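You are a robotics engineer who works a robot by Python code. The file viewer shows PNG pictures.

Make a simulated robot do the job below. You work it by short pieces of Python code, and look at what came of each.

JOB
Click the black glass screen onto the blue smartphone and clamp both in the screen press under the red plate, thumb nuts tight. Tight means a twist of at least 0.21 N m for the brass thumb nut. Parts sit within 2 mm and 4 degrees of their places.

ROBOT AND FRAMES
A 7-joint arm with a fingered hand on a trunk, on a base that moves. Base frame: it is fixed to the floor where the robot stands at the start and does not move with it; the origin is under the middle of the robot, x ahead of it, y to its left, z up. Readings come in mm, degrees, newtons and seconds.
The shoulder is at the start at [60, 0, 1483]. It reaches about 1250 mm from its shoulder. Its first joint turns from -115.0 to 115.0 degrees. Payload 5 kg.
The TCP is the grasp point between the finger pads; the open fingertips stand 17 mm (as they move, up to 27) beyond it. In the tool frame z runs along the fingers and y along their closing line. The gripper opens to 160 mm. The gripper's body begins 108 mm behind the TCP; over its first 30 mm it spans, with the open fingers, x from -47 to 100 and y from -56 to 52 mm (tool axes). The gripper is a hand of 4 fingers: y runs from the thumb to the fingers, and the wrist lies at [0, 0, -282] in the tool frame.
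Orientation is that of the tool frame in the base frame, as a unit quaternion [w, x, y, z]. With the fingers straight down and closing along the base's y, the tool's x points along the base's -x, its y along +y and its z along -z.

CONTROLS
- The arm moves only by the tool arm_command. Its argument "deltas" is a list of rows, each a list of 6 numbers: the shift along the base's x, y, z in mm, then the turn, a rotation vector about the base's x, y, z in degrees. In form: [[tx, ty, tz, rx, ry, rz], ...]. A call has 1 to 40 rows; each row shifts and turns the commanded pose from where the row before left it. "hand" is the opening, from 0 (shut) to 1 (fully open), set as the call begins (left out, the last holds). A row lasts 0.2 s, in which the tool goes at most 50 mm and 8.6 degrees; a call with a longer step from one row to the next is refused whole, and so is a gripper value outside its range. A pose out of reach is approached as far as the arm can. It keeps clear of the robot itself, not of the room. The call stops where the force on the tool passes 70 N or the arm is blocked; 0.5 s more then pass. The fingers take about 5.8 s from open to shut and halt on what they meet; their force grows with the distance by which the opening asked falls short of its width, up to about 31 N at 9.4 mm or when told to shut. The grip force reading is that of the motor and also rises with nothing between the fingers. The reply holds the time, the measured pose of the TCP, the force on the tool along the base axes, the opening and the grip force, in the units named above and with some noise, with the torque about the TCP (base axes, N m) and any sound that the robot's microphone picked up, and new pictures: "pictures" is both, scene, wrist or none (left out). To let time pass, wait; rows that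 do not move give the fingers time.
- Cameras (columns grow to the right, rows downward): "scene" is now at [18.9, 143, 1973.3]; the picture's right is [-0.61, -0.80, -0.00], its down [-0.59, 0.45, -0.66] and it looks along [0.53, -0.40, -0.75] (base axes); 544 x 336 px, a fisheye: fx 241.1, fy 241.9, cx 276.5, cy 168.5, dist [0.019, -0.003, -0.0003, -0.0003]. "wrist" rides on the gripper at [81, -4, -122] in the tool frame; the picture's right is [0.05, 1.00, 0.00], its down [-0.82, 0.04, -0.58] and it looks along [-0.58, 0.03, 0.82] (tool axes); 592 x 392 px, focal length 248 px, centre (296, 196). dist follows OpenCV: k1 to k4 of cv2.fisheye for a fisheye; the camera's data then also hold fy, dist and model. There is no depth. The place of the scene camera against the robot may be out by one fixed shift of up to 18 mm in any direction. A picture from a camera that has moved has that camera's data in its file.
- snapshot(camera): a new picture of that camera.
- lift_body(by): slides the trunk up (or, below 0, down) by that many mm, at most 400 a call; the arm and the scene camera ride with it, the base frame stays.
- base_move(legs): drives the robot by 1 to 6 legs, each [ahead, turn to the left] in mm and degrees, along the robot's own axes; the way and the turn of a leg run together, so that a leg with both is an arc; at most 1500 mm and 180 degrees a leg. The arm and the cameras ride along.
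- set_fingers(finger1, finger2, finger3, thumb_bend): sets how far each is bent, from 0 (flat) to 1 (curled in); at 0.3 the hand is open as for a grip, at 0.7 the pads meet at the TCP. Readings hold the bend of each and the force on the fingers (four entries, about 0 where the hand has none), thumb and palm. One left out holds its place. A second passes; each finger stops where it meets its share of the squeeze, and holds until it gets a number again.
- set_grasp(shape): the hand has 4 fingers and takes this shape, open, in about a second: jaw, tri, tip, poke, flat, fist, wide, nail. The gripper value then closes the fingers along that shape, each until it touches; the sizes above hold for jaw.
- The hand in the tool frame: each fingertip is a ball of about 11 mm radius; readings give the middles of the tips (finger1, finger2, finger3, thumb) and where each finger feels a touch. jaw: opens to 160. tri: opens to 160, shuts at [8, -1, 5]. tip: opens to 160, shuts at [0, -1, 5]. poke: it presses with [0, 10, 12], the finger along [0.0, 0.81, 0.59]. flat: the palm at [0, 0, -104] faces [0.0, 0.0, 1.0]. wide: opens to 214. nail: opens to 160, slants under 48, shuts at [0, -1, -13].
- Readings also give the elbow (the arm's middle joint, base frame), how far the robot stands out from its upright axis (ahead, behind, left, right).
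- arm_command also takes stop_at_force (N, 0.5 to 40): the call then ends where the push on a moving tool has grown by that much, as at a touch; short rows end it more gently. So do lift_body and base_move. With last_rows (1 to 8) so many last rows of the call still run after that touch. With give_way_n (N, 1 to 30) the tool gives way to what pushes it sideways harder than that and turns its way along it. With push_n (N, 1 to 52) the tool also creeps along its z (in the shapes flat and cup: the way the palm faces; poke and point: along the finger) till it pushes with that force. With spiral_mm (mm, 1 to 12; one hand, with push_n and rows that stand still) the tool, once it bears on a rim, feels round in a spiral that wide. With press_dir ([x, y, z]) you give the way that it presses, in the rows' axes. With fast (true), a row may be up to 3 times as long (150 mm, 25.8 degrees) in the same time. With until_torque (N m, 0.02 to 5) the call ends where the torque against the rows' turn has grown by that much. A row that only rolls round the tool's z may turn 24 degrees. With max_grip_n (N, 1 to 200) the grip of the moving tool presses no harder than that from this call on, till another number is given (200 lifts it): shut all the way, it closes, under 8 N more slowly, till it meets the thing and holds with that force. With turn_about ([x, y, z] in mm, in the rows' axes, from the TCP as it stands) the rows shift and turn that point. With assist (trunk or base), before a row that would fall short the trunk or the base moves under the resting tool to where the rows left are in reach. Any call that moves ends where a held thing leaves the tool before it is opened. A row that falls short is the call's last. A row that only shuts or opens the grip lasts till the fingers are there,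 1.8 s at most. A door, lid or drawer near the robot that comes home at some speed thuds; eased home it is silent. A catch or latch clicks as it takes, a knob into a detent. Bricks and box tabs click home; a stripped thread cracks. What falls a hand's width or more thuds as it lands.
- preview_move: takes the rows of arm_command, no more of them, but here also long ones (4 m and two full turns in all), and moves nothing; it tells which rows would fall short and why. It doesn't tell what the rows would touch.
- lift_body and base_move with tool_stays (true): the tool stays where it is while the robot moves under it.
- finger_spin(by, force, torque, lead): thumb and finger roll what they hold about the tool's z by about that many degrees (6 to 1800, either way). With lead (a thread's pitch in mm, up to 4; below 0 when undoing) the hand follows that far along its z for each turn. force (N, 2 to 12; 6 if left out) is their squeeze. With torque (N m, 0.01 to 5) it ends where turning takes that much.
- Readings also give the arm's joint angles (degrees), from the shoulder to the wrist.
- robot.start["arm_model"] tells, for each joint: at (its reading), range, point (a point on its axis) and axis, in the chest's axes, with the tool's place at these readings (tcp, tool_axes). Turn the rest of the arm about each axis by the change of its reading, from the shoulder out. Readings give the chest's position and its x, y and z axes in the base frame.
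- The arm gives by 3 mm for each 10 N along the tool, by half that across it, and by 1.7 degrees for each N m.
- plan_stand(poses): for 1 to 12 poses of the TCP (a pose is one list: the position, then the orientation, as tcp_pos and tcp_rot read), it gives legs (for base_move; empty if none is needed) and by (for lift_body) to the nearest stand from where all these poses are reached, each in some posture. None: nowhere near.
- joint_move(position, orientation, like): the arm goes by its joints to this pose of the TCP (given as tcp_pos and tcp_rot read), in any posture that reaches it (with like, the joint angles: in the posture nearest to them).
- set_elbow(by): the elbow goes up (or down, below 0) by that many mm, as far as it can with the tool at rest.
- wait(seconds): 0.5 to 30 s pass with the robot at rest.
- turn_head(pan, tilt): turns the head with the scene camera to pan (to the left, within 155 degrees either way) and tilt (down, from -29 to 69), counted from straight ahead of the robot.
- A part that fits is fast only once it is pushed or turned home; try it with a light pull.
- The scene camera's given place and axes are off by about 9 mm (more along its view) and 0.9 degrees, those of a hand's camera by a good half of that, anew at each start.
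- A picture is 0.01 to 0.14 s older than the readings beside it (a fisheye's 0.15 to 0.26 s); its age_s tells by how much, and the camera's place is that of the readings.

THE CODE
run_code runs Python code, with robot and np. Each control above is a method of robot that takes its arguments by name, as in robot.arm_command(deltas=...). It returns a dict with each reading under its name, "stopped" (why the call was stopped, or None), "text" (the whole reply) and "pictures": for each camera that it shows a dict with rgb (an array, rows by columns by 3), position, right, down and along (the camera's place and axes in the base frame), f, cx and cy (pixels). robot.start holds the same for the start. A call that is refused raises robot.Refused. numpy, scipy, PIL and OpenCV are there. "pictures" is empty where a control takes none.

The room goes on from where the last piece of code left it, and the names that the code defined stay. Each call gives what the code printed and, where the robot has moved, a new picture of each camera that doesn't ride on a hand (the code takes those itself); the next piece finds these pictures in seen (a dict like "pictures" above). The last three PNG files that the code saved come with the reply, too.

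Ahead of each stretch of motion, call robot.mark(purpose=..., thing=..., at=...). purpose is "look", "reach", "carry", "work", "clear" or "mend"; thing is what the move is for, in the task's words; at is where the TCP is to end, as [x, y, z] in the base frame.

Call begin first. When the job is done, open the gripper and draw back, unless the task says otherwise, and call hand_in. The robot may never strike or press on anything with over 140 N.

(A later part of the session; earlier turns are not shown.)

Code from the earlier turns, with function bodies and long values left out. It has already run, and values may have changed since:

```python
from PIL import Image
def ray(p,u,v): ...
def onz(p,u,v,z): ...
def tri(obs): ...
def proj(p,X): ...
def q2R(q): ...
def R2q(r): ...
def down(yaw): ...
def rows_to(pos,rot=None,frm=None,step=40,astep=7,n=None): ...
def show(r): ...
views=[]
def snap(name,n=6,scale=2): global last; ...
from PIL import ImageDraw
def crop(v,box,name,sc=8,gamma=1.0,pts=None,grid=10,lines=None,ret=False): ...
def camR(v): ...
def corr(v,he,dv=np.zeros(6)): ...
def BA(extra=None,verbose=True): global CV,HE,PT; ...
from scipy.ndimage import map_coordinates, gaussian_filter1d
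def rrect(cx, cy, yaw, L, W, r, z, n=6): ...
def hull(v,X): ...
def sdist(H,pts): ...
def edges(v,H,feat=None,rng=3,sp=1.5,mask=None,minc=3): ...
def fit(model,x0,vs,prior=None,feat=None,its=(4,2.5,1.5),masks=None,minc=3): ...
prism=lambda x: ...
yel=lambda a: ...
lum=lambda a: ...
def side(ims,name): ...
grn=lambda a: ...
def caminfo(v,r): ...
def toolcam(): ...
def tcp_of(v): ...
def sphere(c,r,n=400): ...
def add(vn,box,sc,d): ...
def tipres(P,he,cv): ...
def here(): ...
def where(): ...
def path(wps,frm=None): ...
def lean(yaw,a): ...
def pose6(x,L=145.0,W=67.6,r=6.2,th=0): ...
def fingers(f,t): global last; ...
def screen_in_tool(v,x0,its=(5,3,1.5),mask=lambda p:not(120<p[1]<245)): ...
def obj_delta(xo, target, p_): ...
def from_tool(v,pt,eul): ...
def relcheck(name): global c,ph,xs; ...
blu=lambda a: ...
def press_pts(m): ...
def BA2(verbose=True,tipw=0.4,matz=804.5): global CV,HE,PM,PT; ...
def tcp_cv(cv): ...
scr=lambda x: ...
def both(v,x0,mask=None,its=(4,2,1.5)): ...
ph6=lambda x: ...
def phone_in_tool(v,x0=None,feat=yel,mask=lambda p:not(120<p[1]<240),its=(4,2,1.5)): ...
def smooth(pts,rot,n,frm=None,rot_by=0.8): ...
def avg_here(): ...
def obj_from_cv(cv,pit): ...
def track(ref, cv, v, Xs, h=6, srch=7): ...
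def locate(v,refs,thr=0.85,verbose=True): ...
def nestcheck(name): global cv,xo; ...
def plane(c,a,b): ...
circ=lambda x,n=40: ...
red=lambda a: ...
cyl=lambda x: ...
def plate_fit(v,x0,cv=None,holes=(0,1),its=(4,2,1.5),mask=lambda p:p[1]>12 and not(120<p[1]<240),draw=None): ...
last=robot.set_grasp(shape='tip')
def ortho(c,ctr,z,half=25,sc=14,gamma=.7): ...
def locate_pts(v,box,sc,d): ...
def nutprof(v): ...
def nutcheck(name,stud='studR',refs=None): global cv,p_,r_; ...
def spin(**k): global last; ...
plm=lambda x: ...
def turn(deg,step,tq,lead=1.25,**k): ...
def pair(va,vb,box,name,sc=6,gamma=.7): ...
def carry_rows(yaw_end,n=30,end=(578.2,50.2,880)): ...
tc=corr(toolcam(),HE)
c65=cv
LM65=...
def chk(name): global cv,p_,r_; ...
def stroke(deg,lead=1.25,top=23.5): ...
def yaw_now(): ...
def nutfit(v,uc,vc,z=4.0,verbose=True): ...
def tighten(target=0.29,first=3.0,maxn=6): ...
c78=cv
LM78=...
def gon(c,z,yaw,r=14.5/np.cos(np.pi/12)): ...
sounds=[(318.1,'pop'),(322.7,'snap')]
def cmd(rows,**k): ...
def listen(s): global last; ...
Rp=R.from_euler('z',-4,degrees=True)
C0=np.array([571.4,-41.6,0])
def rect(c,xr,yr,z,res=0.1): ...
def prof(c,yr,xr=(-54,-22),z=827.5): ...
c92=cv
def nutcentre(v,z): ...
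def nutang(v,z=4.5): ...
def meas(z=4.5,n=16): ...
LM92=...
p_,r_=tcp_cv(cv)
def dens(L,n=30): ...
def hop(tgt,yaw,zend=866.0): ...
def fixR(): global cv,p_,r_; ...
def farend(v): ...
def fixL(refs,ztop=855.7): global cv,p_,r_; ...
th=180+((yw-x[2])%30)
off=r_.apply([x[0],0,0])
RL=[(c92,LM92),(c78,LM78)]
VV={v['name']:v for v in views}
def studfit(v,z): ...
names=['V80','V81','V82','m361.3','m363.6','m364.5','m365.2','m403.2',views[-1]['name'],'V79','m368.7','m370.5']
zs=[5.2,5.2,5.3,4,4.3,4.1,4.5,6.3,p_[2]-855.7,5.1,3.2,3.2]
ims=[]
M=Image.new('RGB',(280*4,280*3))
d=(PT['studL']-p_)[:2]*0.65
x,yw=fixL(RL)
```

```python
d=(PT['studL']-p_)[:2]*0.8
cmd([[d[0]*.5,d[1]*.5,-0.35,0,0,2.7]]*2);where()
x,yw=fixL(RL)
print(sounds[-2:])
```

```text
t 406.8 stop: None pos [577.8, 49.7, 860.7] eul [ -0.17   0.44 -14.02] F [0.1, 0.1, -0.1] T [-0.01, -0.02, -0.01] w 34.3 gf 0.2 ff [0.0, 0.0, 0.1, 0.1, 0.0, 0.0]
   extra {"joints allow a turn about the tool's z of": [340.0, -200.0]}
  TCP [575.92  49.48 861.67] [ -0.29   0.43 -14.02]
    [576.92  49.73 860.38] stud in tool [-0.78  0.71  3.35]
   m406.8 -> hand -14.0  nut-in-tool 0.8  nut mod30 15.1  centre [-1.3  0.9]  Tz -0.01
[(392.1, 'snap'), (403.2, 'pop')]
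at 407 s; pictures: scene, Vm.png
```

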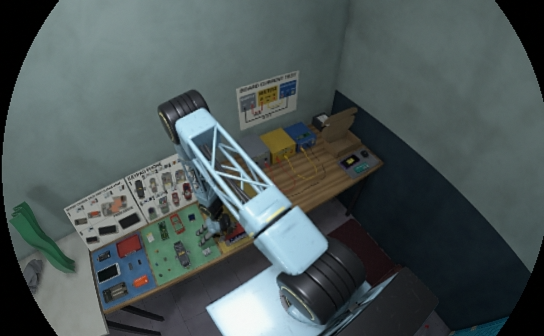

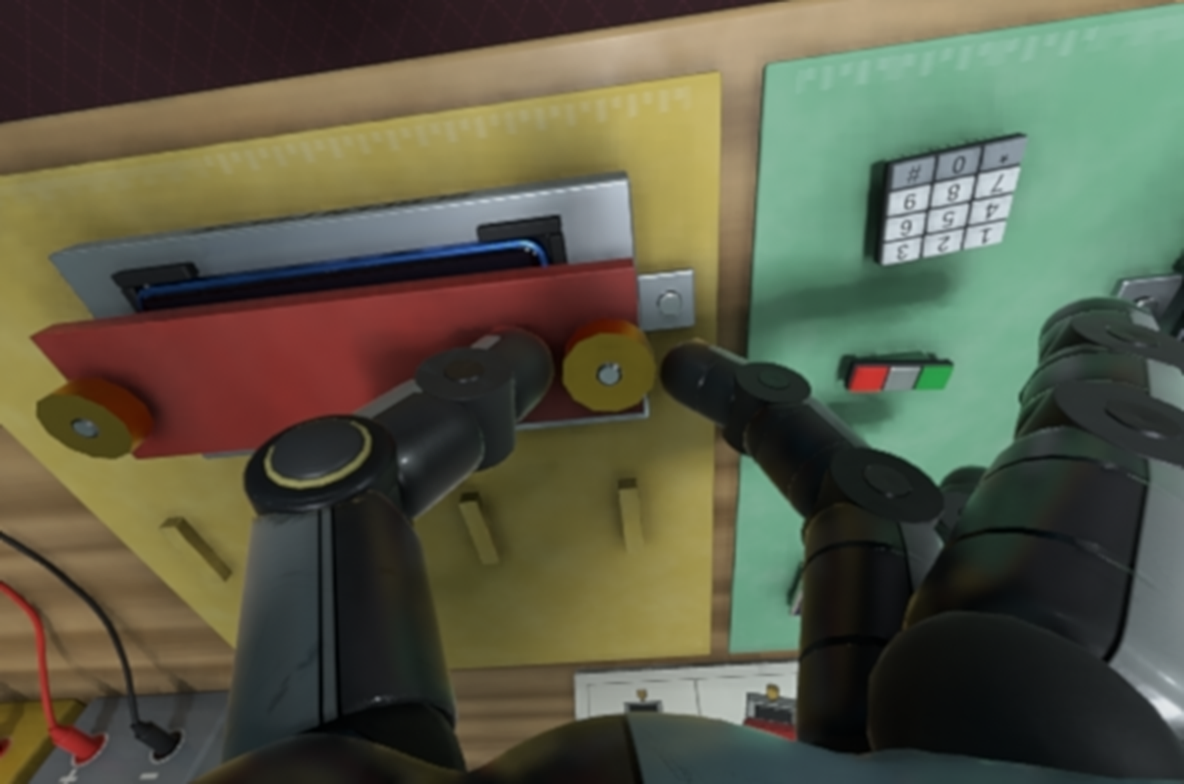

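```python
cmd([[0.3,0.1,-0.8,0,0,0]]*2);where()
if 'heard' not in last: cmd([[0,0,-0.5,0,0,0]]*2)
x,yw=fixL(RL)
print(sounds[-2:])
```

```text
t 407.5 stop: None pos [578.1, 50.0, 860.3] eul [ -0.53   0.51 -14.14] F [0.0, 0.0, 5.0] T [-0.16, 0.02, 0.02] w 34.7 gf 0.0 ff [0.0, 0.0, 0.0, 0.1, 4.6, 0.0]
   extra {'touch': [None, None, None, [-5.5, -33.9, 19.1]], "joints allow a turn about the tool's z of": [340.0, -200.0], 'heard': 'snap'}
  TCP [577.67  51.84 860.56] [ -0.43   0.51 -14.09]
    [577.38  50.12 859.72] stud in tool [-0.43  0.23  2.68]
   m407.5 -> hand -14.1  nut-in-tool 0.1  nut mod30 15.8  centre [-0.9  0.6]  Tz 0.02
[(403.2, 'pop'), (407.5, 'snap')]
at 407 s; pictures: scene, Vm.png
```

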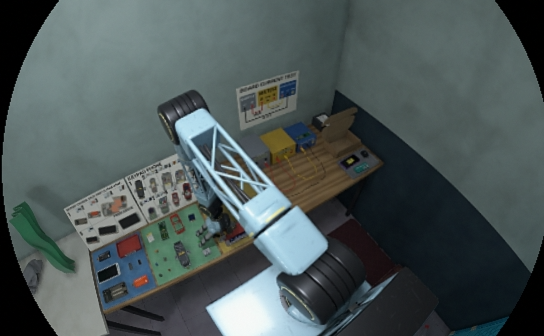

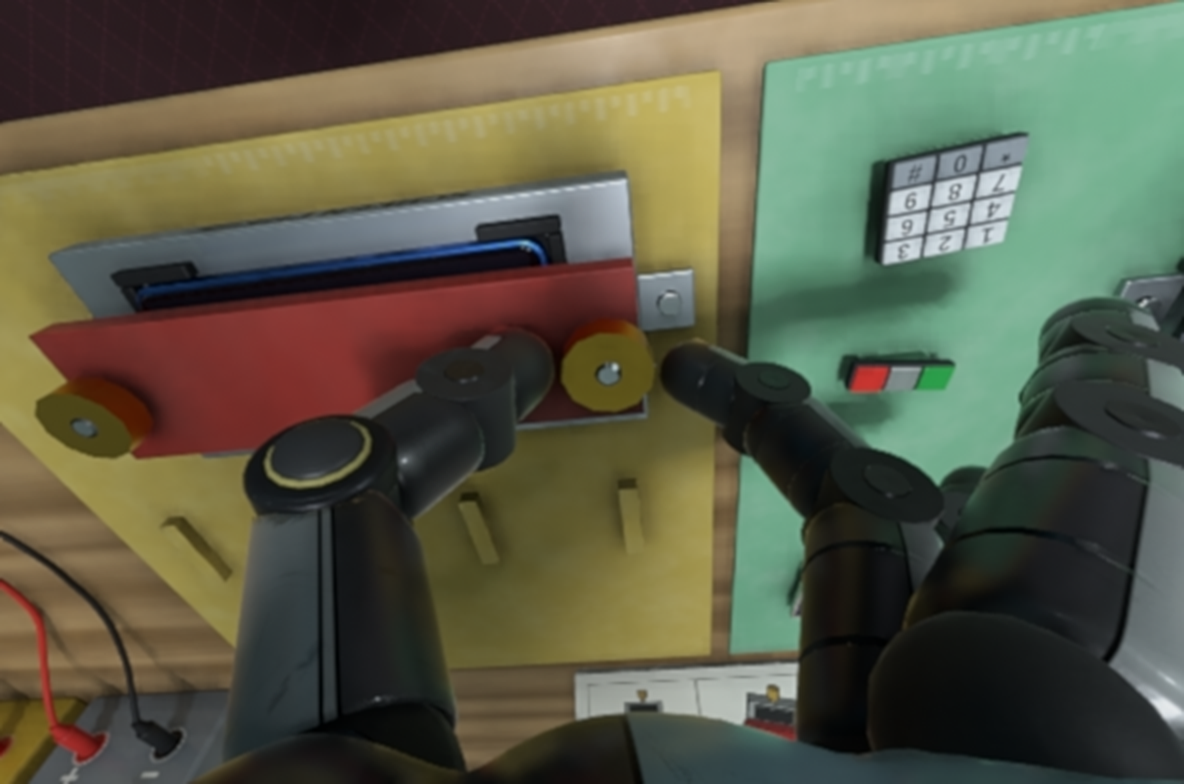

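```python
va,vb=views[-2],views[-1]
def edgepos(c,A,B,nrm,half=1.6,n=60):
    # mean sub-pixel position of the strongest colour edge along the world line A-B, measured along nrm (press frame)
    s=np.arange(-half,half,0.02);t=np.linspace(0,1,n);A=np.array(A,float);B=np.array(B,float)
    P=(A+t[:,None]*(B-A))[:,None,:]+s[None,:,None]*np.array(nrm,float)
    q=proj(c,Rp.apply(P.reshape(-1,3))+C0)
    a=np.stack([map_coordinates(c['rgb'][...,k],[q[:,1],q[:,0]],order=3).reshape(n,-1) for k in range(3)],-1).mean(0)
    return s,a
def shift(ca,cb,A,B,nrm=(0,0,1),half=3.0):
    s,a=edgepos(ca,A,B,nrm,half);_,b=edgepos(cb,A,B,nrm,half)
    ga=gaussian_filter1d(a,5,axis=0,order=1);gb=gaussian_filter1d(b,5,axis=0,order=1);m=40
    sc=[(ga[m:-m]*gb[m+k:len(s)-m+k]).sum()/np.linalg.norm(gb[m+k:len(s)-m+k]) for k in range(-m,m+1)]
    return round((np.argmax(sc)-m)*0.02,2)
E={'base near R':((-49.5,-95,817.5),(-49.5,-50,817.5)),'base near M':((-49.5,-25,817.5),(-49.5,25,817.5)),'base near L':((-49.5,50,817.5),(-49.5,95,817.5)),
   'guide R':((-41.3,-78,823.7),(-41.3,-56,823.7)),'guide L':((-41.3,56,823.7),(-41.3,78,823.7)),
   'rim R':((-36.5,-62,827),(-36.5,-30,827)),'rim M':((-36.5,-20,827),(-36.5,20,827)),'rim L':((-36.5,30,827),(-36.5,62,827)),
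   'plate low R':((-28.6,-62,834),(-28.6,-30,834)),'plate low M':((-28.6,-20,834),(-28.6,20,834)),'plate low L':((-28.6,30,834),(-28.6,62,834)),
   'plate top R':((-28.6,-100,841.4),(-28.6,-60,841.4)),'plate top M':((-28.6,-20,841.4),(-28.6,20,841.4)),'plate top L':((-28.6,60,841.4),(-28.6,100,841.4))}
for k,(A,B) in E.items(): print(k,shift(va['cv'],vb['cv'],A,B))
ims=[rect(c['cv'],(-54,-22),(-108,108),827.5,0.16) for c in (va,vb)]
ims.append(np.clip(128+4*(ims[1]-ims[0]),0,255))
Image.fromarray((np.clip(np.vstack(ims)/255,0,1)**.7*255).astype(np.uint8)).save('c1.png')
```

```text
base near R 0.12
base near M -0.16
base near L 0.1
guide R 0.18
guide L 0.02
rim R 0.22
rim M -0.04
rim L -0.04
plate low R 0.22
plate low M 0.14
plate low L 0.14
plate top R 0.32
plate top M 0.2
plate top L 0.14
at 407 s; pictures: c1.png
```

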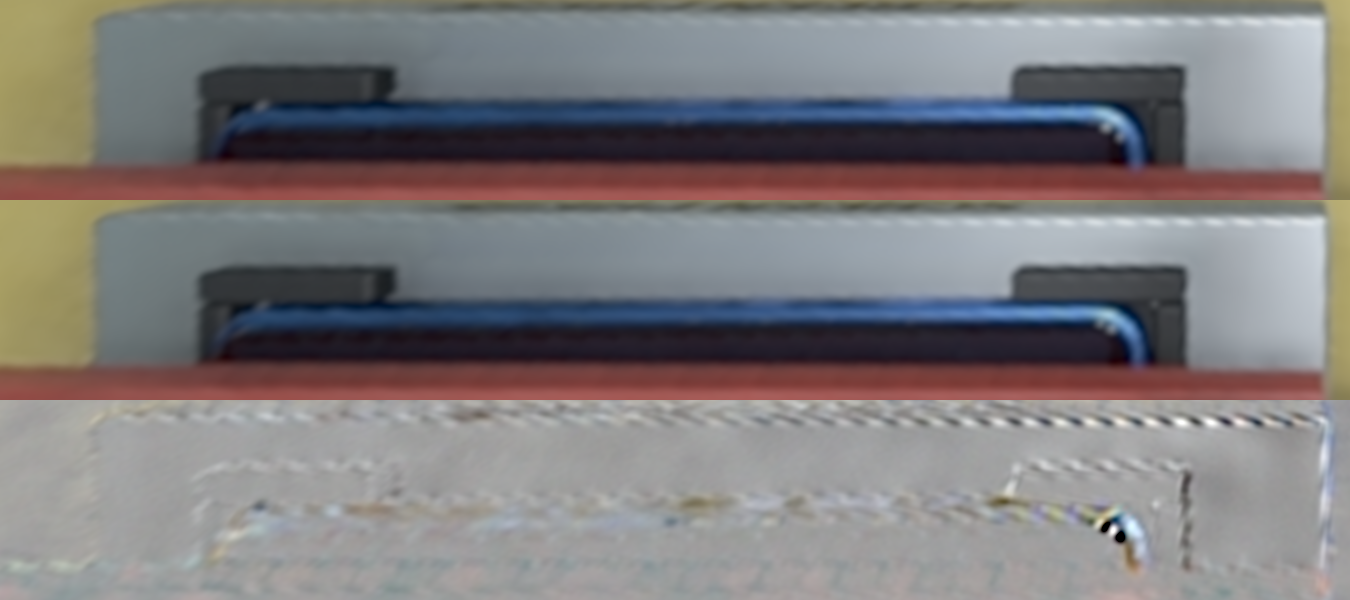

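```python
robot.mark(purpose='work',thing='second brass thumb nut (tighten)',at=[577.8,50.2,860.2])
cmd([[0.15,0,0.3,0,0,0]]*2+[[0]*6]*3,hand=0,max_grip_n=26);print(last['fingertips'])
if last['grip_force']<20: cmd([[0]*6]*2)
x,yw=fixL(RL)
print(sounds[-2:])
```

```text
t 409.2 stop: None pos [577.4, 48.6, 858.1] eul [ -0.31   0.65 -14.37] F [0.4, -0.9, 1.8] T [-0.07, -0.04, -0.07] w 26.5 gf 25.4 ff [0.0, 22.9, 0.1, 0.0, 26.2, 0.0]
   extra {'mean force': [0.72, -0.83, 2.1], 'touch': [None, [1.4, 15.5, 5.3], None, [-2.0, -15.8, 4.3]], "joints allow a turn about the tool's z of": [340.0, -200.0]}
[[29.3, 101.4, 2.7], [-0.2, 21.5, 4.7], [-29.2, 102.7, 0.4], [-0.2, -23.6, 3.4]]
    [577.35  49.75 859.47] stud in tool [-0.37  0.59  2.44]
   m409.2 -> hand -14.2  nut-in-tool 0.4  nut mod30 15.4  centre [-1.   0.7]  Tz -0.07
[(403.2, 'pop'), (407.5, 'snap')]
at 409 s; pictures: scene, Vm.png
```

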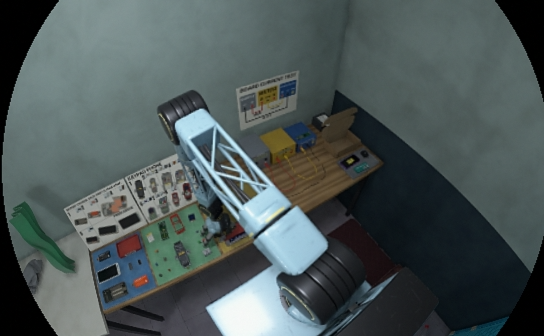

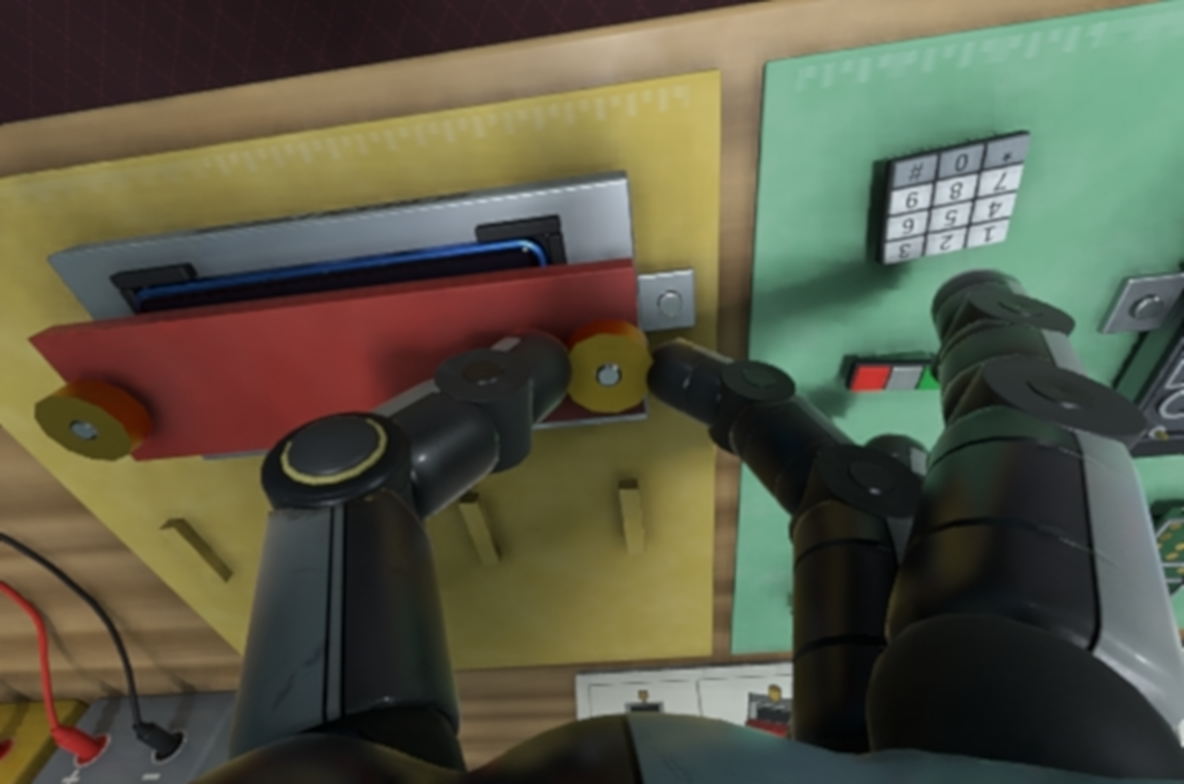

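```python
for i in range(8):
    T=last['ft_torque'][2];s=3.5 if T<0.12 else 2.0
    cmd([[0,0,0.15 if i<2 else 0,0,0,-s/2]]*2)
    x,yw=fixL(RL)
    if last['ft_torque'][2]>=0.245 or 'heard' in last: break
print(sounds[-2:])
```

```text
t 409.9 stop: None pos [577.5, 48.5, 857.9] eul [ -0.39   0.29 -17.14] F [-0.2, -0.8, 2.4] T [-0.08, -0.01, 0.09] w 26.4 gf 25.7 ff [0.0, 22.5, 0.0, 0.0, 27.9, 0.1]
   extra {'touch': [None, [0.8, 14.8, 4.8], None, [-0.8, -15.9, 5.6]], "joints allow a turn about the tool's z of": [340.0, -200.0]}
    [577.54  49.81 859.04] stud in tool [-0.17  0.5   2.01]
   m409.9 -> hand -17.1  nut-in-tool -2.2  nut mod30 15.1  centre [-0.7  0.7]  Tz 0.09
t 410.5 stop: None pos [578.2, 49.8, 858.9] eul [ -0.22   0.54 -20.62] F [-0.7, -1.3, 3.6] T [-0.03, -0.03, 0.1] w 25.8 gf 26.4 ff [0.0, 22.7, 0.0, 0.1, 30.2, 0.1]
   extra {'touch': [None, [0.7, 15.6, 5.9], None, [-1.1, -16.0, 5.9]], "joints allow a turn about the tool's z of": [330.0, -200.0]}
    [578.13  49.73 859.08] stud in tool [0.44 0.36 2.05]
   m410.5 -> hand -20.6  nut-in-tool -4.7  nut mod30 14.1  centre [-0.   0.6]  Tz 0.10
t 411.2 stop: None pos [578.4, 49.7, 858.9] eul [ -0.32   0.4  -23.77] F [-0.3, -1.2, 1.0] T [-0.02, -0.02, 0.19] w 26.0 gf 25.7 ff [0.1, 22.8, 0.0, 0.0, 26.6, 0.1]
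   extra {'touch': [None, [-0.6, 15.1, 5.2], None, [-0.7, -15.3, 5.4]], "joints allow a turn about the tool's z of": [330.0, -210.0]}
    [578.32  49.59 859.05] stud in tool [0.69 0.39 2.02]
   m411.2 -> hand -23.8  nut-in-tool -7.6  nut mod30 13.8  centre [0.3 0.6]  Tz 0.19
t 411.7 stop: None pos [578.2, 49.7, 858.9] eul [ -0.3    0.28 -26.02] F [0.9, -0.9, 3.8] T [-0.05, -0.01, 0.17] w 26.0 gf 26.5 ff [0.1, 23.2, 0.0, 0.0, 28.1, 0.0]
   extra {'touch': [None, [-1.1, 15.2, 5.2], None, [-1.5, -16.2, 5.0]], "joints allow a turn about the tool's z of": [330.0, -210.0]}
    [578.15  49.53 859.08] stud in tool [0.58 0.49 2.05]
   m411.7 -> hand -26.0  nut-in-tool -8.7  nut mod30 12.7  centre [0.1 0.6]  Tz 0.17
t 412.3 stop: None pos [578.0, 49.8, 859.0] eul [ -0.17   0.19 -27.77] F [0.3, -1.0, 0.8] T [0.01, -0.03, 0.18] w 25.6 gf 26.1 ff [0.0, 23.1, 0.0, 0.0, 25.4, 0.0]
   extra {'touch': [None, [-0.8, 15.1, 5.3], None, [0.4, -15.8, 3.1]], "joints allow a turn about the tool's z of": [330.0, -210.0]}
    [577.9   49.63 859.11] stud in tool [0.32 0.49 2.09]
   m412.3 -> hand -27.7  nut-in-tool -9.2  nut mod30 11.5  centre [-0.2  0.6]  Tz 0.18
t 412.9 stop: None pos [578.1, 49.9, 859.0] eul [ -0.2    0.3  -29.91] F [-0.9, -2.5, 0.7] T [-0.02, 0.02, 0.2] w 25.6 gf 25.6 ff [0.0, 22.6, 0.1, 0.0, 26.8, 0.0]
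   extra {'touch': [None, [0.0, 14.0, 5.2], None, [-0.2, -14.8, 3.8]], "joints allow a turn about the tool's z of": [340.0, -210.0]}
    [578.04  49.69 859.12] stud in tool [0.44 0.36 2.09]
   m412.9 -> hand -29.8  nut-in-tool -10.3  nut mod30 10.5  centre [-0.1  0.5]  Tz 0.20
t 413.5 stop: None pos [578.1, 49.9, 859.0] eul [ -0.2    0.3  -31.69] F [-1.0, -2.7, -0.3] T [-0.03, -0.02, 0.13] w 25.6 gf 25.9 ff [0.0, 22.6, 0.1, 0.0, 26.9, 0.0]
   extra {'touch': [None, [0.7, 13.8, 4.8], None, [-0.3, -14.9, 4.2]], "joints allow a turn about the tool's z of": [320.0, -230.0]}
    [578.15  49.7  859.09] stud in tool [0.53 0.28 2.06]
   m413.5 -> hand -31.7  nut-in-tool -9.8  nut mod30 8.2  centre [-0.   0.5]  Tz 0.13
t 414.1 stop: None pos [578.1, 49.7, 858.9] eul [ -0.32   0.26 -33.72] F [-0.4, -1.6, 3.0] T [-0.04, 0.0, 0.23] w 25.6 gf 26.4 ff [0.0, 23.5, 0.0, 0.0, 28.5, 0.1]
   extra {'touch': [None, [0.5, 15.9, 5.0], None, [-0.2, -15.1, 5.6]], "joints allow a turn about the tool's z of": [320.0, -220.0]}
    [578.08  49.59 858.98] stud in tool [0.55 0.39 1.95]
   m414.1 -> hand -33.9  nut-in-tool -9.9  nut mod30 6.0  centre [0.  0.5]  Tz 0.23
[(403.2, 'pop'), (407.5, 'snap')]
at 414 s; pictures: scene, Vm.png
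```

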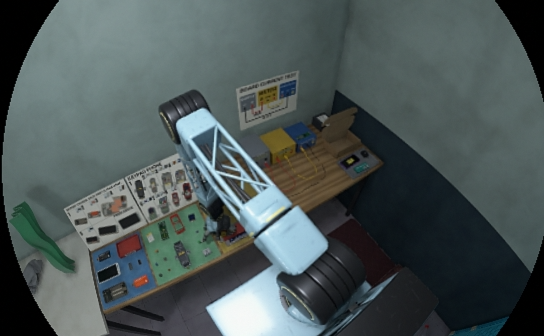

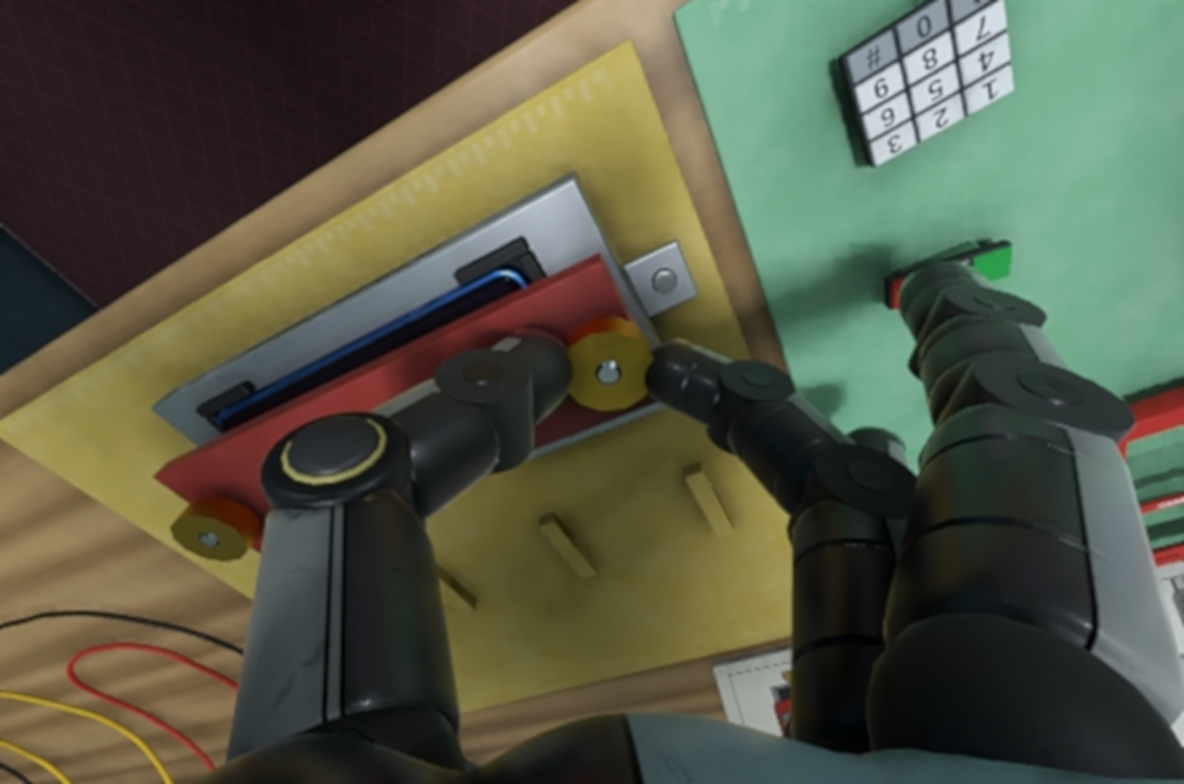

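```python
robot.mark(purpose='mend',thing='second brass thumb nut (even out the clamp)',at=[577.8,50.2,859.4])
thL=36.0
def upd(th,x,yw): return th+((yw-x[2])-th+15)%30-15
LG=[];low=0
for i in range(9):
    s=8 if i==0 else 4.5
    cmd([[0,0,0.1 if i==0 else 0,0,0,s/2]]*2)
    x,yw=fixL(RL);thL=upd(thL,x,yw);ff=last['finger forces']
    LG.append((round(thL,1),round(x[2],1),last['ft_torque'][2],round(ff[4]-ff[1],1),last['ft_force'][2]))
    low=low+1 if (i>0 and last['ft_torque'][2]>=-0.08) else 0
    if low>=2 or 'heard' in last: break
print(np.array(LG));print(sounds[-2:])
```

```text
t 414.8 stop: None pos [577.9, 50.0, 858.9] eul [ -0.3    0.28 -26.82] F [-1.3, -3.1, 3.6] T [-0.04, 0.02, -0.17] w 25.6 gf 26.2 ff [0.0, 23.1, 0.1, 0.1, 29.4, 0.0]
   extra {'touch': [None, [0.1, 14.1, 4.5], None, [-1.0, -15.2, 5.2]], "joints allow a turn about the tool's z of": [330.0, -210.0]}
    [577.86  49.85 858.97] stud in tool [0.19 0.33 1.94]
   m414.8 -> hand -26.8  nut-in-tool -5.8  nut mod30 9.0  centre [-0.3  0.5]  Tz -0.17
t 415.4 stop: None pos [578.0, 50.1, 858.9] eul [ -0.4    0.27 -22.37] F [-2.3, -2.7, 1.6] T [0.04, 0.01, -0.13] w 25.6 gf 25.8 ff [0.1, 22.8, 0.0, 0.0, 27.6, 0.0]
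   extra {'touch': [None, [-0.8, 13.5, 4.7], None, [-1.5, -15.1, 4.4]], "joints allow a turn about the tool's z of": [330.0, -200.0]}
    [577.93  49.91 859.28] stud in tool [0.2  0.26 2.26]
   m415.4 -> hand -22.4  nut-in-tool -5.2  nut mod30 12.9  centre [-0.3  0.4]  Tz -0.13
t 416.0 stop: None pos [578.0, 50.0, 859.0] eul [ -0.28   0.3  -17.61] F [-0.9, -1.0, -0.1] T [0.03, -0.01, -0.12] w 25.6 gf 26.6 ff [0.0, 23.6, 0.0, 0.0, 25.7, 0.0]
   extra {'touch': [None, [0.0, 14.8, 4.6], None, [-0.2, -14.1, 3.5]], "joints allow a turn about the tool's z of": [340.0, -200.0]}
    [577.9   49.73 859.07] stud in tool [0.21 0.45 2.04]
   m416.0 -> hand -17.6  nut-in-tool -5.9  nut mod30 18.3  centre [-0.2  0.5]  Tz -0.12
t 416.6 stop: None pos [578.0, 49.9, 859.0] eul [ -0.15   0.33 -13.44] F [-0.3, -0.7, -0.3] T [0.03, 0.01, -0.11] w 25.6 gf 25.6 ff [0.0, 23.8, 0.0, 0.0, 25.3, 0.0]
   extra {'touch': [None, [0.3, 15.7, 4.5], None, [-0.8, -14.7, 3.6]], "joints allow a turn about the tool's z of": [340.0, -200.0]}
    [577.96  49.71 859.18] stud in tool [0.24 0.47 2.15]
   m416.6 -> hand -13.3  nut-in-tool -6.4  nut mod30 23.1  centre [-0.3  0.6]  Tz -0.11
t 417.2 stop: None pos [578.0, 50.0, 859.0] eul [-0.13  0.22 -8.49] F [-0.3, -0.6, 0.3] T [0.04, -0.03, -0.11] w 25.6 gf 26.2 ff [0.0, 23.8, 0.0, 0.1, 25.4, 0.1]
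   extra {'touch': [None, [0.5, 15.1, 5.1], None, [-1.3, -14.8, 4.5]], "joints allow a turn about the tool's z of": [350.0, -190.0]}
    [577.86  49.89 859.56] stud in tool [0.08 0.33 2.53]
   m417.2 -> hand -8.5  nut-in-tool -5.9  nut mod30 27.4  centre [-0.5  0.6]  Tz -0.11
t 417.8 stop: None pos [578.1, 50.1, 859.0] eul [-0.12  0.22 -4.13] F [-1.4, -0.9, 3.0] T [-0.05, 0.0, -0.1] w 25.6 gf 25.8 ff [0.1, 23.2, 0.0, 0.0, 28.7, 0.2]
   extra {'touch': [None, [-0.2, 14.4, 5.2], None, [-1.3, -15.3, 4.9]], "joints allow a turn about the tool's z of": [350.0, -190.0]}
    [578.02  49.93 859.38] stud in tool [0.21 0.28 2.35]
   m417.8 -> hand -4.2  nut-in-tool -6.2  nut mod30 1.9  centre [-0.4  0.5]  Tz -0.10
t 418.4 stop: None pos [578.0, 50.1, 859.1] eul [-0.11  0.34  0.23] F [1.3, -1.5, 0.1] T [0.04, 0.0, -0.09] w 25.6 gf 25.7 ff [0.0, 23.2, 0.1, 0.1, 26.3, 0.1]
   extra {'touch': [None, [-0.4, 14.8, 4.3], None, [-1.2, -15.1, 3.4]], "joints allow a turn about the tool's z of": [360.0, -180.0]}
    [577.95  49.99 859.27] stud in tool [0.11 0.24 2.24]
   m418.4 -> hand 0.3  nut-in-tool -5.6  nut mod30 5.9  centre [-0.4  0.3]  Tz -0.09
t 419.0 stop: None pos [578.1, 50.1, 859.1] eul [0.01 0.23 4.93] F [0.0, 0.2, -0.3] T [-0.02, 0.01, -0.04] w 25.6 gf 26.0 ff [0.0, 23.6, 0.0, 0.0, 25.5, 0.1]
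   extra {'touch': [None, [0.1, 15.1, 5.1], None, [-1.0, -15.5, 3.8]], "joints allow a turn about the tool's z of": [360.0, -180.0]}
    [577.97  49.74 859.5 ] stud in tool [0.09 0.5  2.47]
   m419.0 -> hand 4.9  nut-in-tool -5.6  nut mod30 10.5  centre [-0.5  0.4]  Tz -0.04
t 419.6 stop: None pos [578.1, 50.1, 859.1] eul [0.03 0.34 9.4 ] F [-0.6, -0.4, 1.0] T [0.03, -0.02, -0.08] w 25.6 gf 25.7 ff [0.0, 23.5, 0.0, 0.0, 25.3, 0.0]
   extra {'touch': [None, [0.0, 15.4, 4.7], None, [-0.8, -15.7, 4.0]], "joints allow a turn about the tool's z of": [360.0, -170.0]}
    [578.05  49.97 859.31] stud in tool [0.17 0.29 2.28]
   m419.6 -> hand 9.3  nut-in-tool -6.4  nut mod30 15.8  centre [-0.3  0.5]  Tz -0.08
[[39.   -5.8  -0.17  6.3   3.6 ]
 [42.9  -5.2  -0.13  4.8   1.6 ]
 [48.3  -5.9  -0.12  2.1  -0.1 ]
 [53.1  -6.4  -0.11  1.5  -0.3 ]
 [57.4  -5.9  -0.11  1.6   0.3 ]
 [61.9  -6.2  -0.1   5.5   3.  ]
 [65.9  -5.6  -0.09  3.1   0.1 ]
 [70.5  -5.6  -0.04  1.9  -0.3 ]
 [75.8  -6.4  -0.08  1.8   1.  ]]
[(403.2, 'pop'), (407.5, 'snap')]
at 420 s; pictures: scene, Vm.png
```

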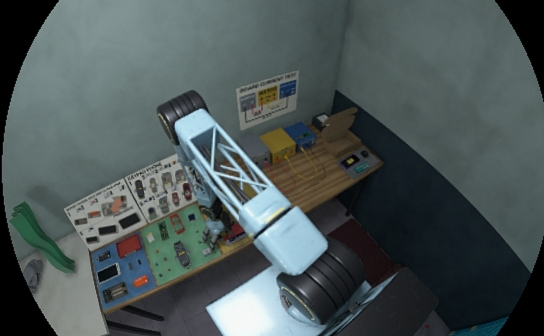

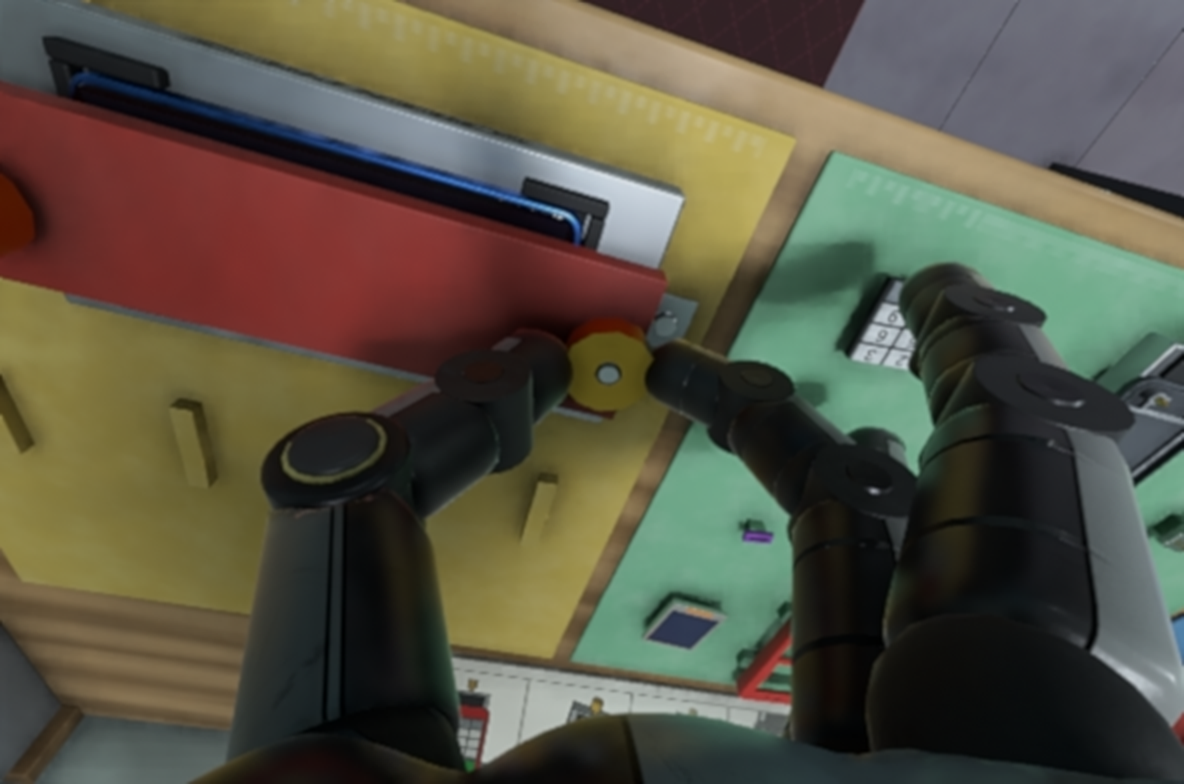

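```python
robot.mark(purpose='work',thing='second brass thumb nut (tighten)',at=[577.8,50.2,859.4])
LG2=[]
for i,s in enumerate((24,18,12,10,10,10,10)):
    n=int(np.ceil(s/5))
    cmd([[0,0,0.02,0,0,-s/n]]*n)
    x,yw=fixL(RL);thL=upd(thL-s*0.8,x,yw);ff=last['finger forces']
    LG2.append((round(thL,1),round(x[2],1),last['ft_torque'][2],round(ff[4]-ff[1],1),last['ft_force'][2]))
    if last['ft_torque'][2]>=0.25 or 'heard' in last or abs(x[0])>2: break
print(np.array(LG2));print(sounds[-2:])
```

```text
t 420.8 stop: None pos [578.1, 49.9, 859.0] eul [ -0.16   0.33 -14.25] F [0.1, -0.1, -0.1] T [0.04, 0.03, 0.14] w 25.6 gf 25.8 ff [0.0, 23.4, 0.1, 0.1, 25.6, 0.0]
   extra {'touch': [None, [-0.2, 15.0, 4.3], None, [0.1, -15.2, 3.7]], "joints allow a turn about the tool's z of": [340.0, -200.0]}
    [578.1   49.97 859.15] stud in tool [0.32 0.18 2.12]
   m420.8 -> hand -14.2  nut-in-tool -9.1  nut mod30 24.9  centre [-0.1  0.5]  Tz 0.14
t 422.0 stop: None pos [578.0, 49.7, 859.0] eul [ -0.06   0.22 -32.05] F [-0.8, -0.6, 0.1] T [0.04, -0.01, 0.21] w 25.6 gf 25.5 ff [0.1, 23.7, 0.0, 0.0, 25.7, 0.0]
   extra {'touch': [None, [-0.6, 15.2, 4.8], None, [0.2, -15.7, 4.8]], "joints allow a turn about the tool's z of": [320.0, -230.0]}
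    [578.1   49.64 859.24] stud in tool [0.52 0.35 2.21]
   m422.0 -> hand -32.2  nut-in-tool -10.3  nut mod30 8.0  centre [-0.1  0.6]  Tz 0.21
t 422.9 stop: None pos [578.0, 49.6, 859.0] eul [ -0.09   0.21 -43.79] F [0.1, -1.3, -0.2] T [0.03, -0.04, 0.19] w 25.6 gf 26.3 ff [0.1, 23.7, 0.0, 0.1, 26.2, 0.0]
   extra {'touch': [None, [0.1, 15.0, 5.9], None, [-0.2, -15.1, 4.1]], "joints allow a turn about the tool's z of": [310.0, -230.0]}
    [577.82  49.47 859.47] stud in tool [0.5  0.55 2.45]
   m422.9 -> hand -43.9  nut-in-tool -11.6  nut mod30 27.7  centre [-0.1  0.5]  Tz 0.19
t 423.7 stop: None pos [578.1, 49.5, 859.2] eul [ -0.1    0.2  -54.26] F [-1.7, -2.1, -2.5] T [0.05, -0.03, 0.12] w 25.6 gf 26.1 ff [0.0, 22.8, 0.0, 0.0, 25.6, 0.1]
   extra {'touch': [None, [0.0, 13.9, 5.3], None, [0.3, -13.4, 3.1]], "joints allow a turn about the tool's z of": [300.0, -240.0], 'heard': 'pop'}
    [577.74  49.23 859.9 ] stud in tool [0.74 0.65 2.87]
   m423.7 -> hand -54.1  nut-in-tool -13.0  nut mod30 18.8  centre [-0.1  0.3]  Tz 0.12
[[ 54.9   -9.1    0.14   2.2   -0.1 ]
 [ 38.   -10.3    0.21   2.     0.1 ]
 [ 27.7  -11.6    0.19   2.5   -0.2 ]
 [ 18.8  -13.     0.12   2.8   -2.5 ]]
[(407.5, 'snap'), (423.7, 'pop')]
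at 424 s; pictures: scene, Vm.png
```

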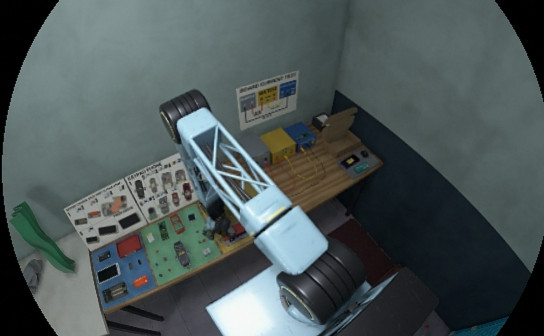

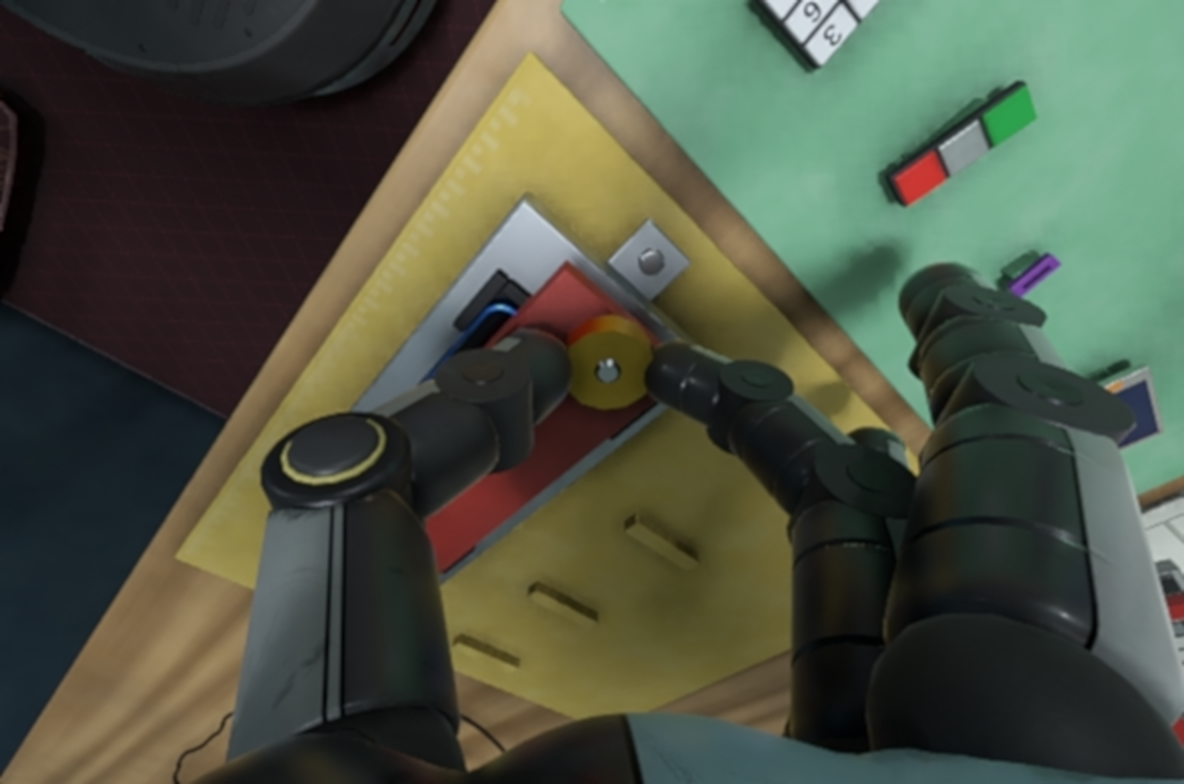

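```python
for i,s in enumerate((3,3,3,4)):
    cmd([[0,0,0,0,0,-s/2]]*2)
    x,yw=fixL(RL);thL=upd(thL-s*0.5,x,yw);ff=last['finger forces']
    LG2.append((round(thL,1),round(x[2],1),last['ft_torque'][2],round(ff[4]-ff[1],1),last['ft_force'][2]))
    if last['ft_torque'][2]>=0.25 or 'heard' in last or abs(x[0])>2: break
print(np.array(LG2));print(sounds[-2:])
```

```text
t 424.3 stop: None pos [578.1, 49.4, 859.0] eul [ -0.01   0.26 -57.13] F [-2.1, -3.0, -0.4] T [-0.01, -0.03, 0.19] w 25.6 gf 26.4 ff [0.1, 23.2, 0.1, 0.0, 28.0, 0.0]
   extra {'touch': [None, [-1.8, 13.4, 4.5], None, [0.0, -14.6, 4.5]], "joints allow a turn about the tool's z of": [300.0, -240.0], 'heard': 'snap'}
    [577.72  49.35 859.91] stud in tool [0.66 0.56 2.88]
   m424.3 -> hand -57.2  nut-in-tool -12.9  nut mod30 15.8  centre [-0.3  0.4]  Tz 0.19
[[ 54.9   -9.1    0.14   2.2   -0.1 ]
 [ 38.   -10.3    0.21   2.     0.1 ]
 [ 27.7  -11.6    0.19   2.5   -0.2 ]
 [ 18.8  -13.     0.12   2.8   -2.5 ]
 [ 15.8  -12.9    0.19   4.8   -0.4 ]]
[(423.7, 'pop'), (424.3, 'snap')]
at 424 s; pictures: scene, Vm.png
```

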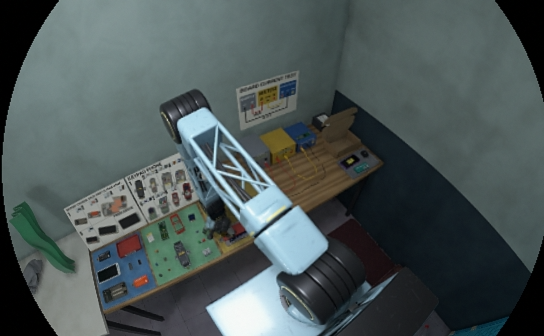

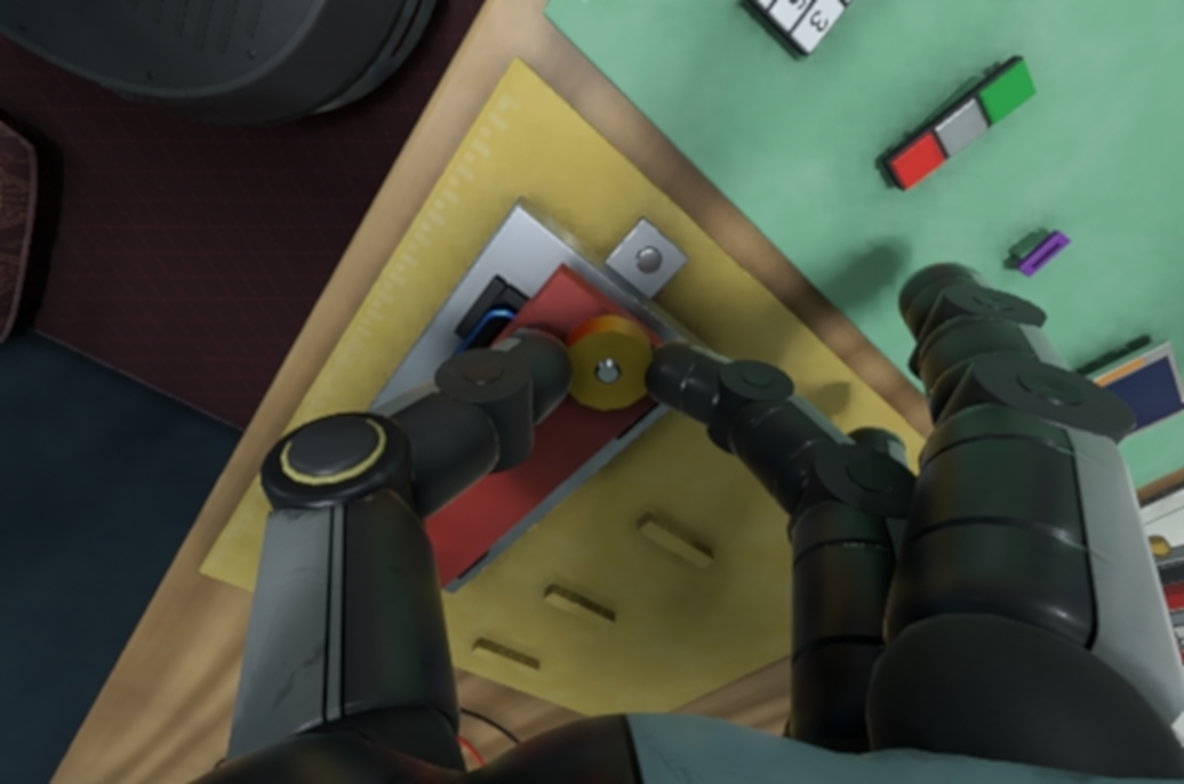

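```python
for i,s in enumerate((3,3,3,4)):
    cmd([[0,0,0,0,0,-s/2]]*2)
    x,yw=fixL(RL);thL=upd(thL-s*0.5,x,yw);ff=last['finger forces']
    LG2.append((round(thL,1),round(x[2],1),last['ft_torque'][2],round(ff[4]-ff[1],1),last['ft_force'][2]))
    if last['ft_torque'][2]>=0.27 or 'heard' in last or abs(x[0])>2: break
print(np.array(LG2));print(sounds[-2:])
```

```text
t 424.9 stop: None pos [577.9, 49.6, 859.0] eul [ -0.07   0.36 -59.59] F [-0.4, -4.2, -0.3] T [0.02, -0.06, 0.34] w 25.6 gf 26.5 ff [0.1, 24.1, 0.1, 0.1, 27.4, 0.1]
   extra {'touch': [None, [-1.5, 16.0, 5.7], None, [1.2, -15.3, 4.5]], "joints allow a turn about the tool's z of": [310.0, -240.0]}
    [577.46  49.52 859.94] stud in tool [0.41 0.66 2.92]
   m424.9 -> hand -59.6  nut-in-tool 14.7  nut mod30 15.7  centre [-0.5  0.4]  Tz 0.34
[[ 54.9   -9.1    0.14   2.2   -0.1 ]
 [ 38.   -10.3    0.21   2.     0.1 ]
 [ 27.7  -11.6    0.19   2.5   -0.2 ]
 [ 18.8  -13.     0.12   2.8   -2.5 ]
 [ 15.8  -12.9    0.19   4.8   -0.4 ]
 [ 15.7   14.7    0.34   3.3   -0.3 ]]
[(423.7, 'pop'), (424.3, 'snap')]
at 425 s; pictures: scene, Vm.png
```

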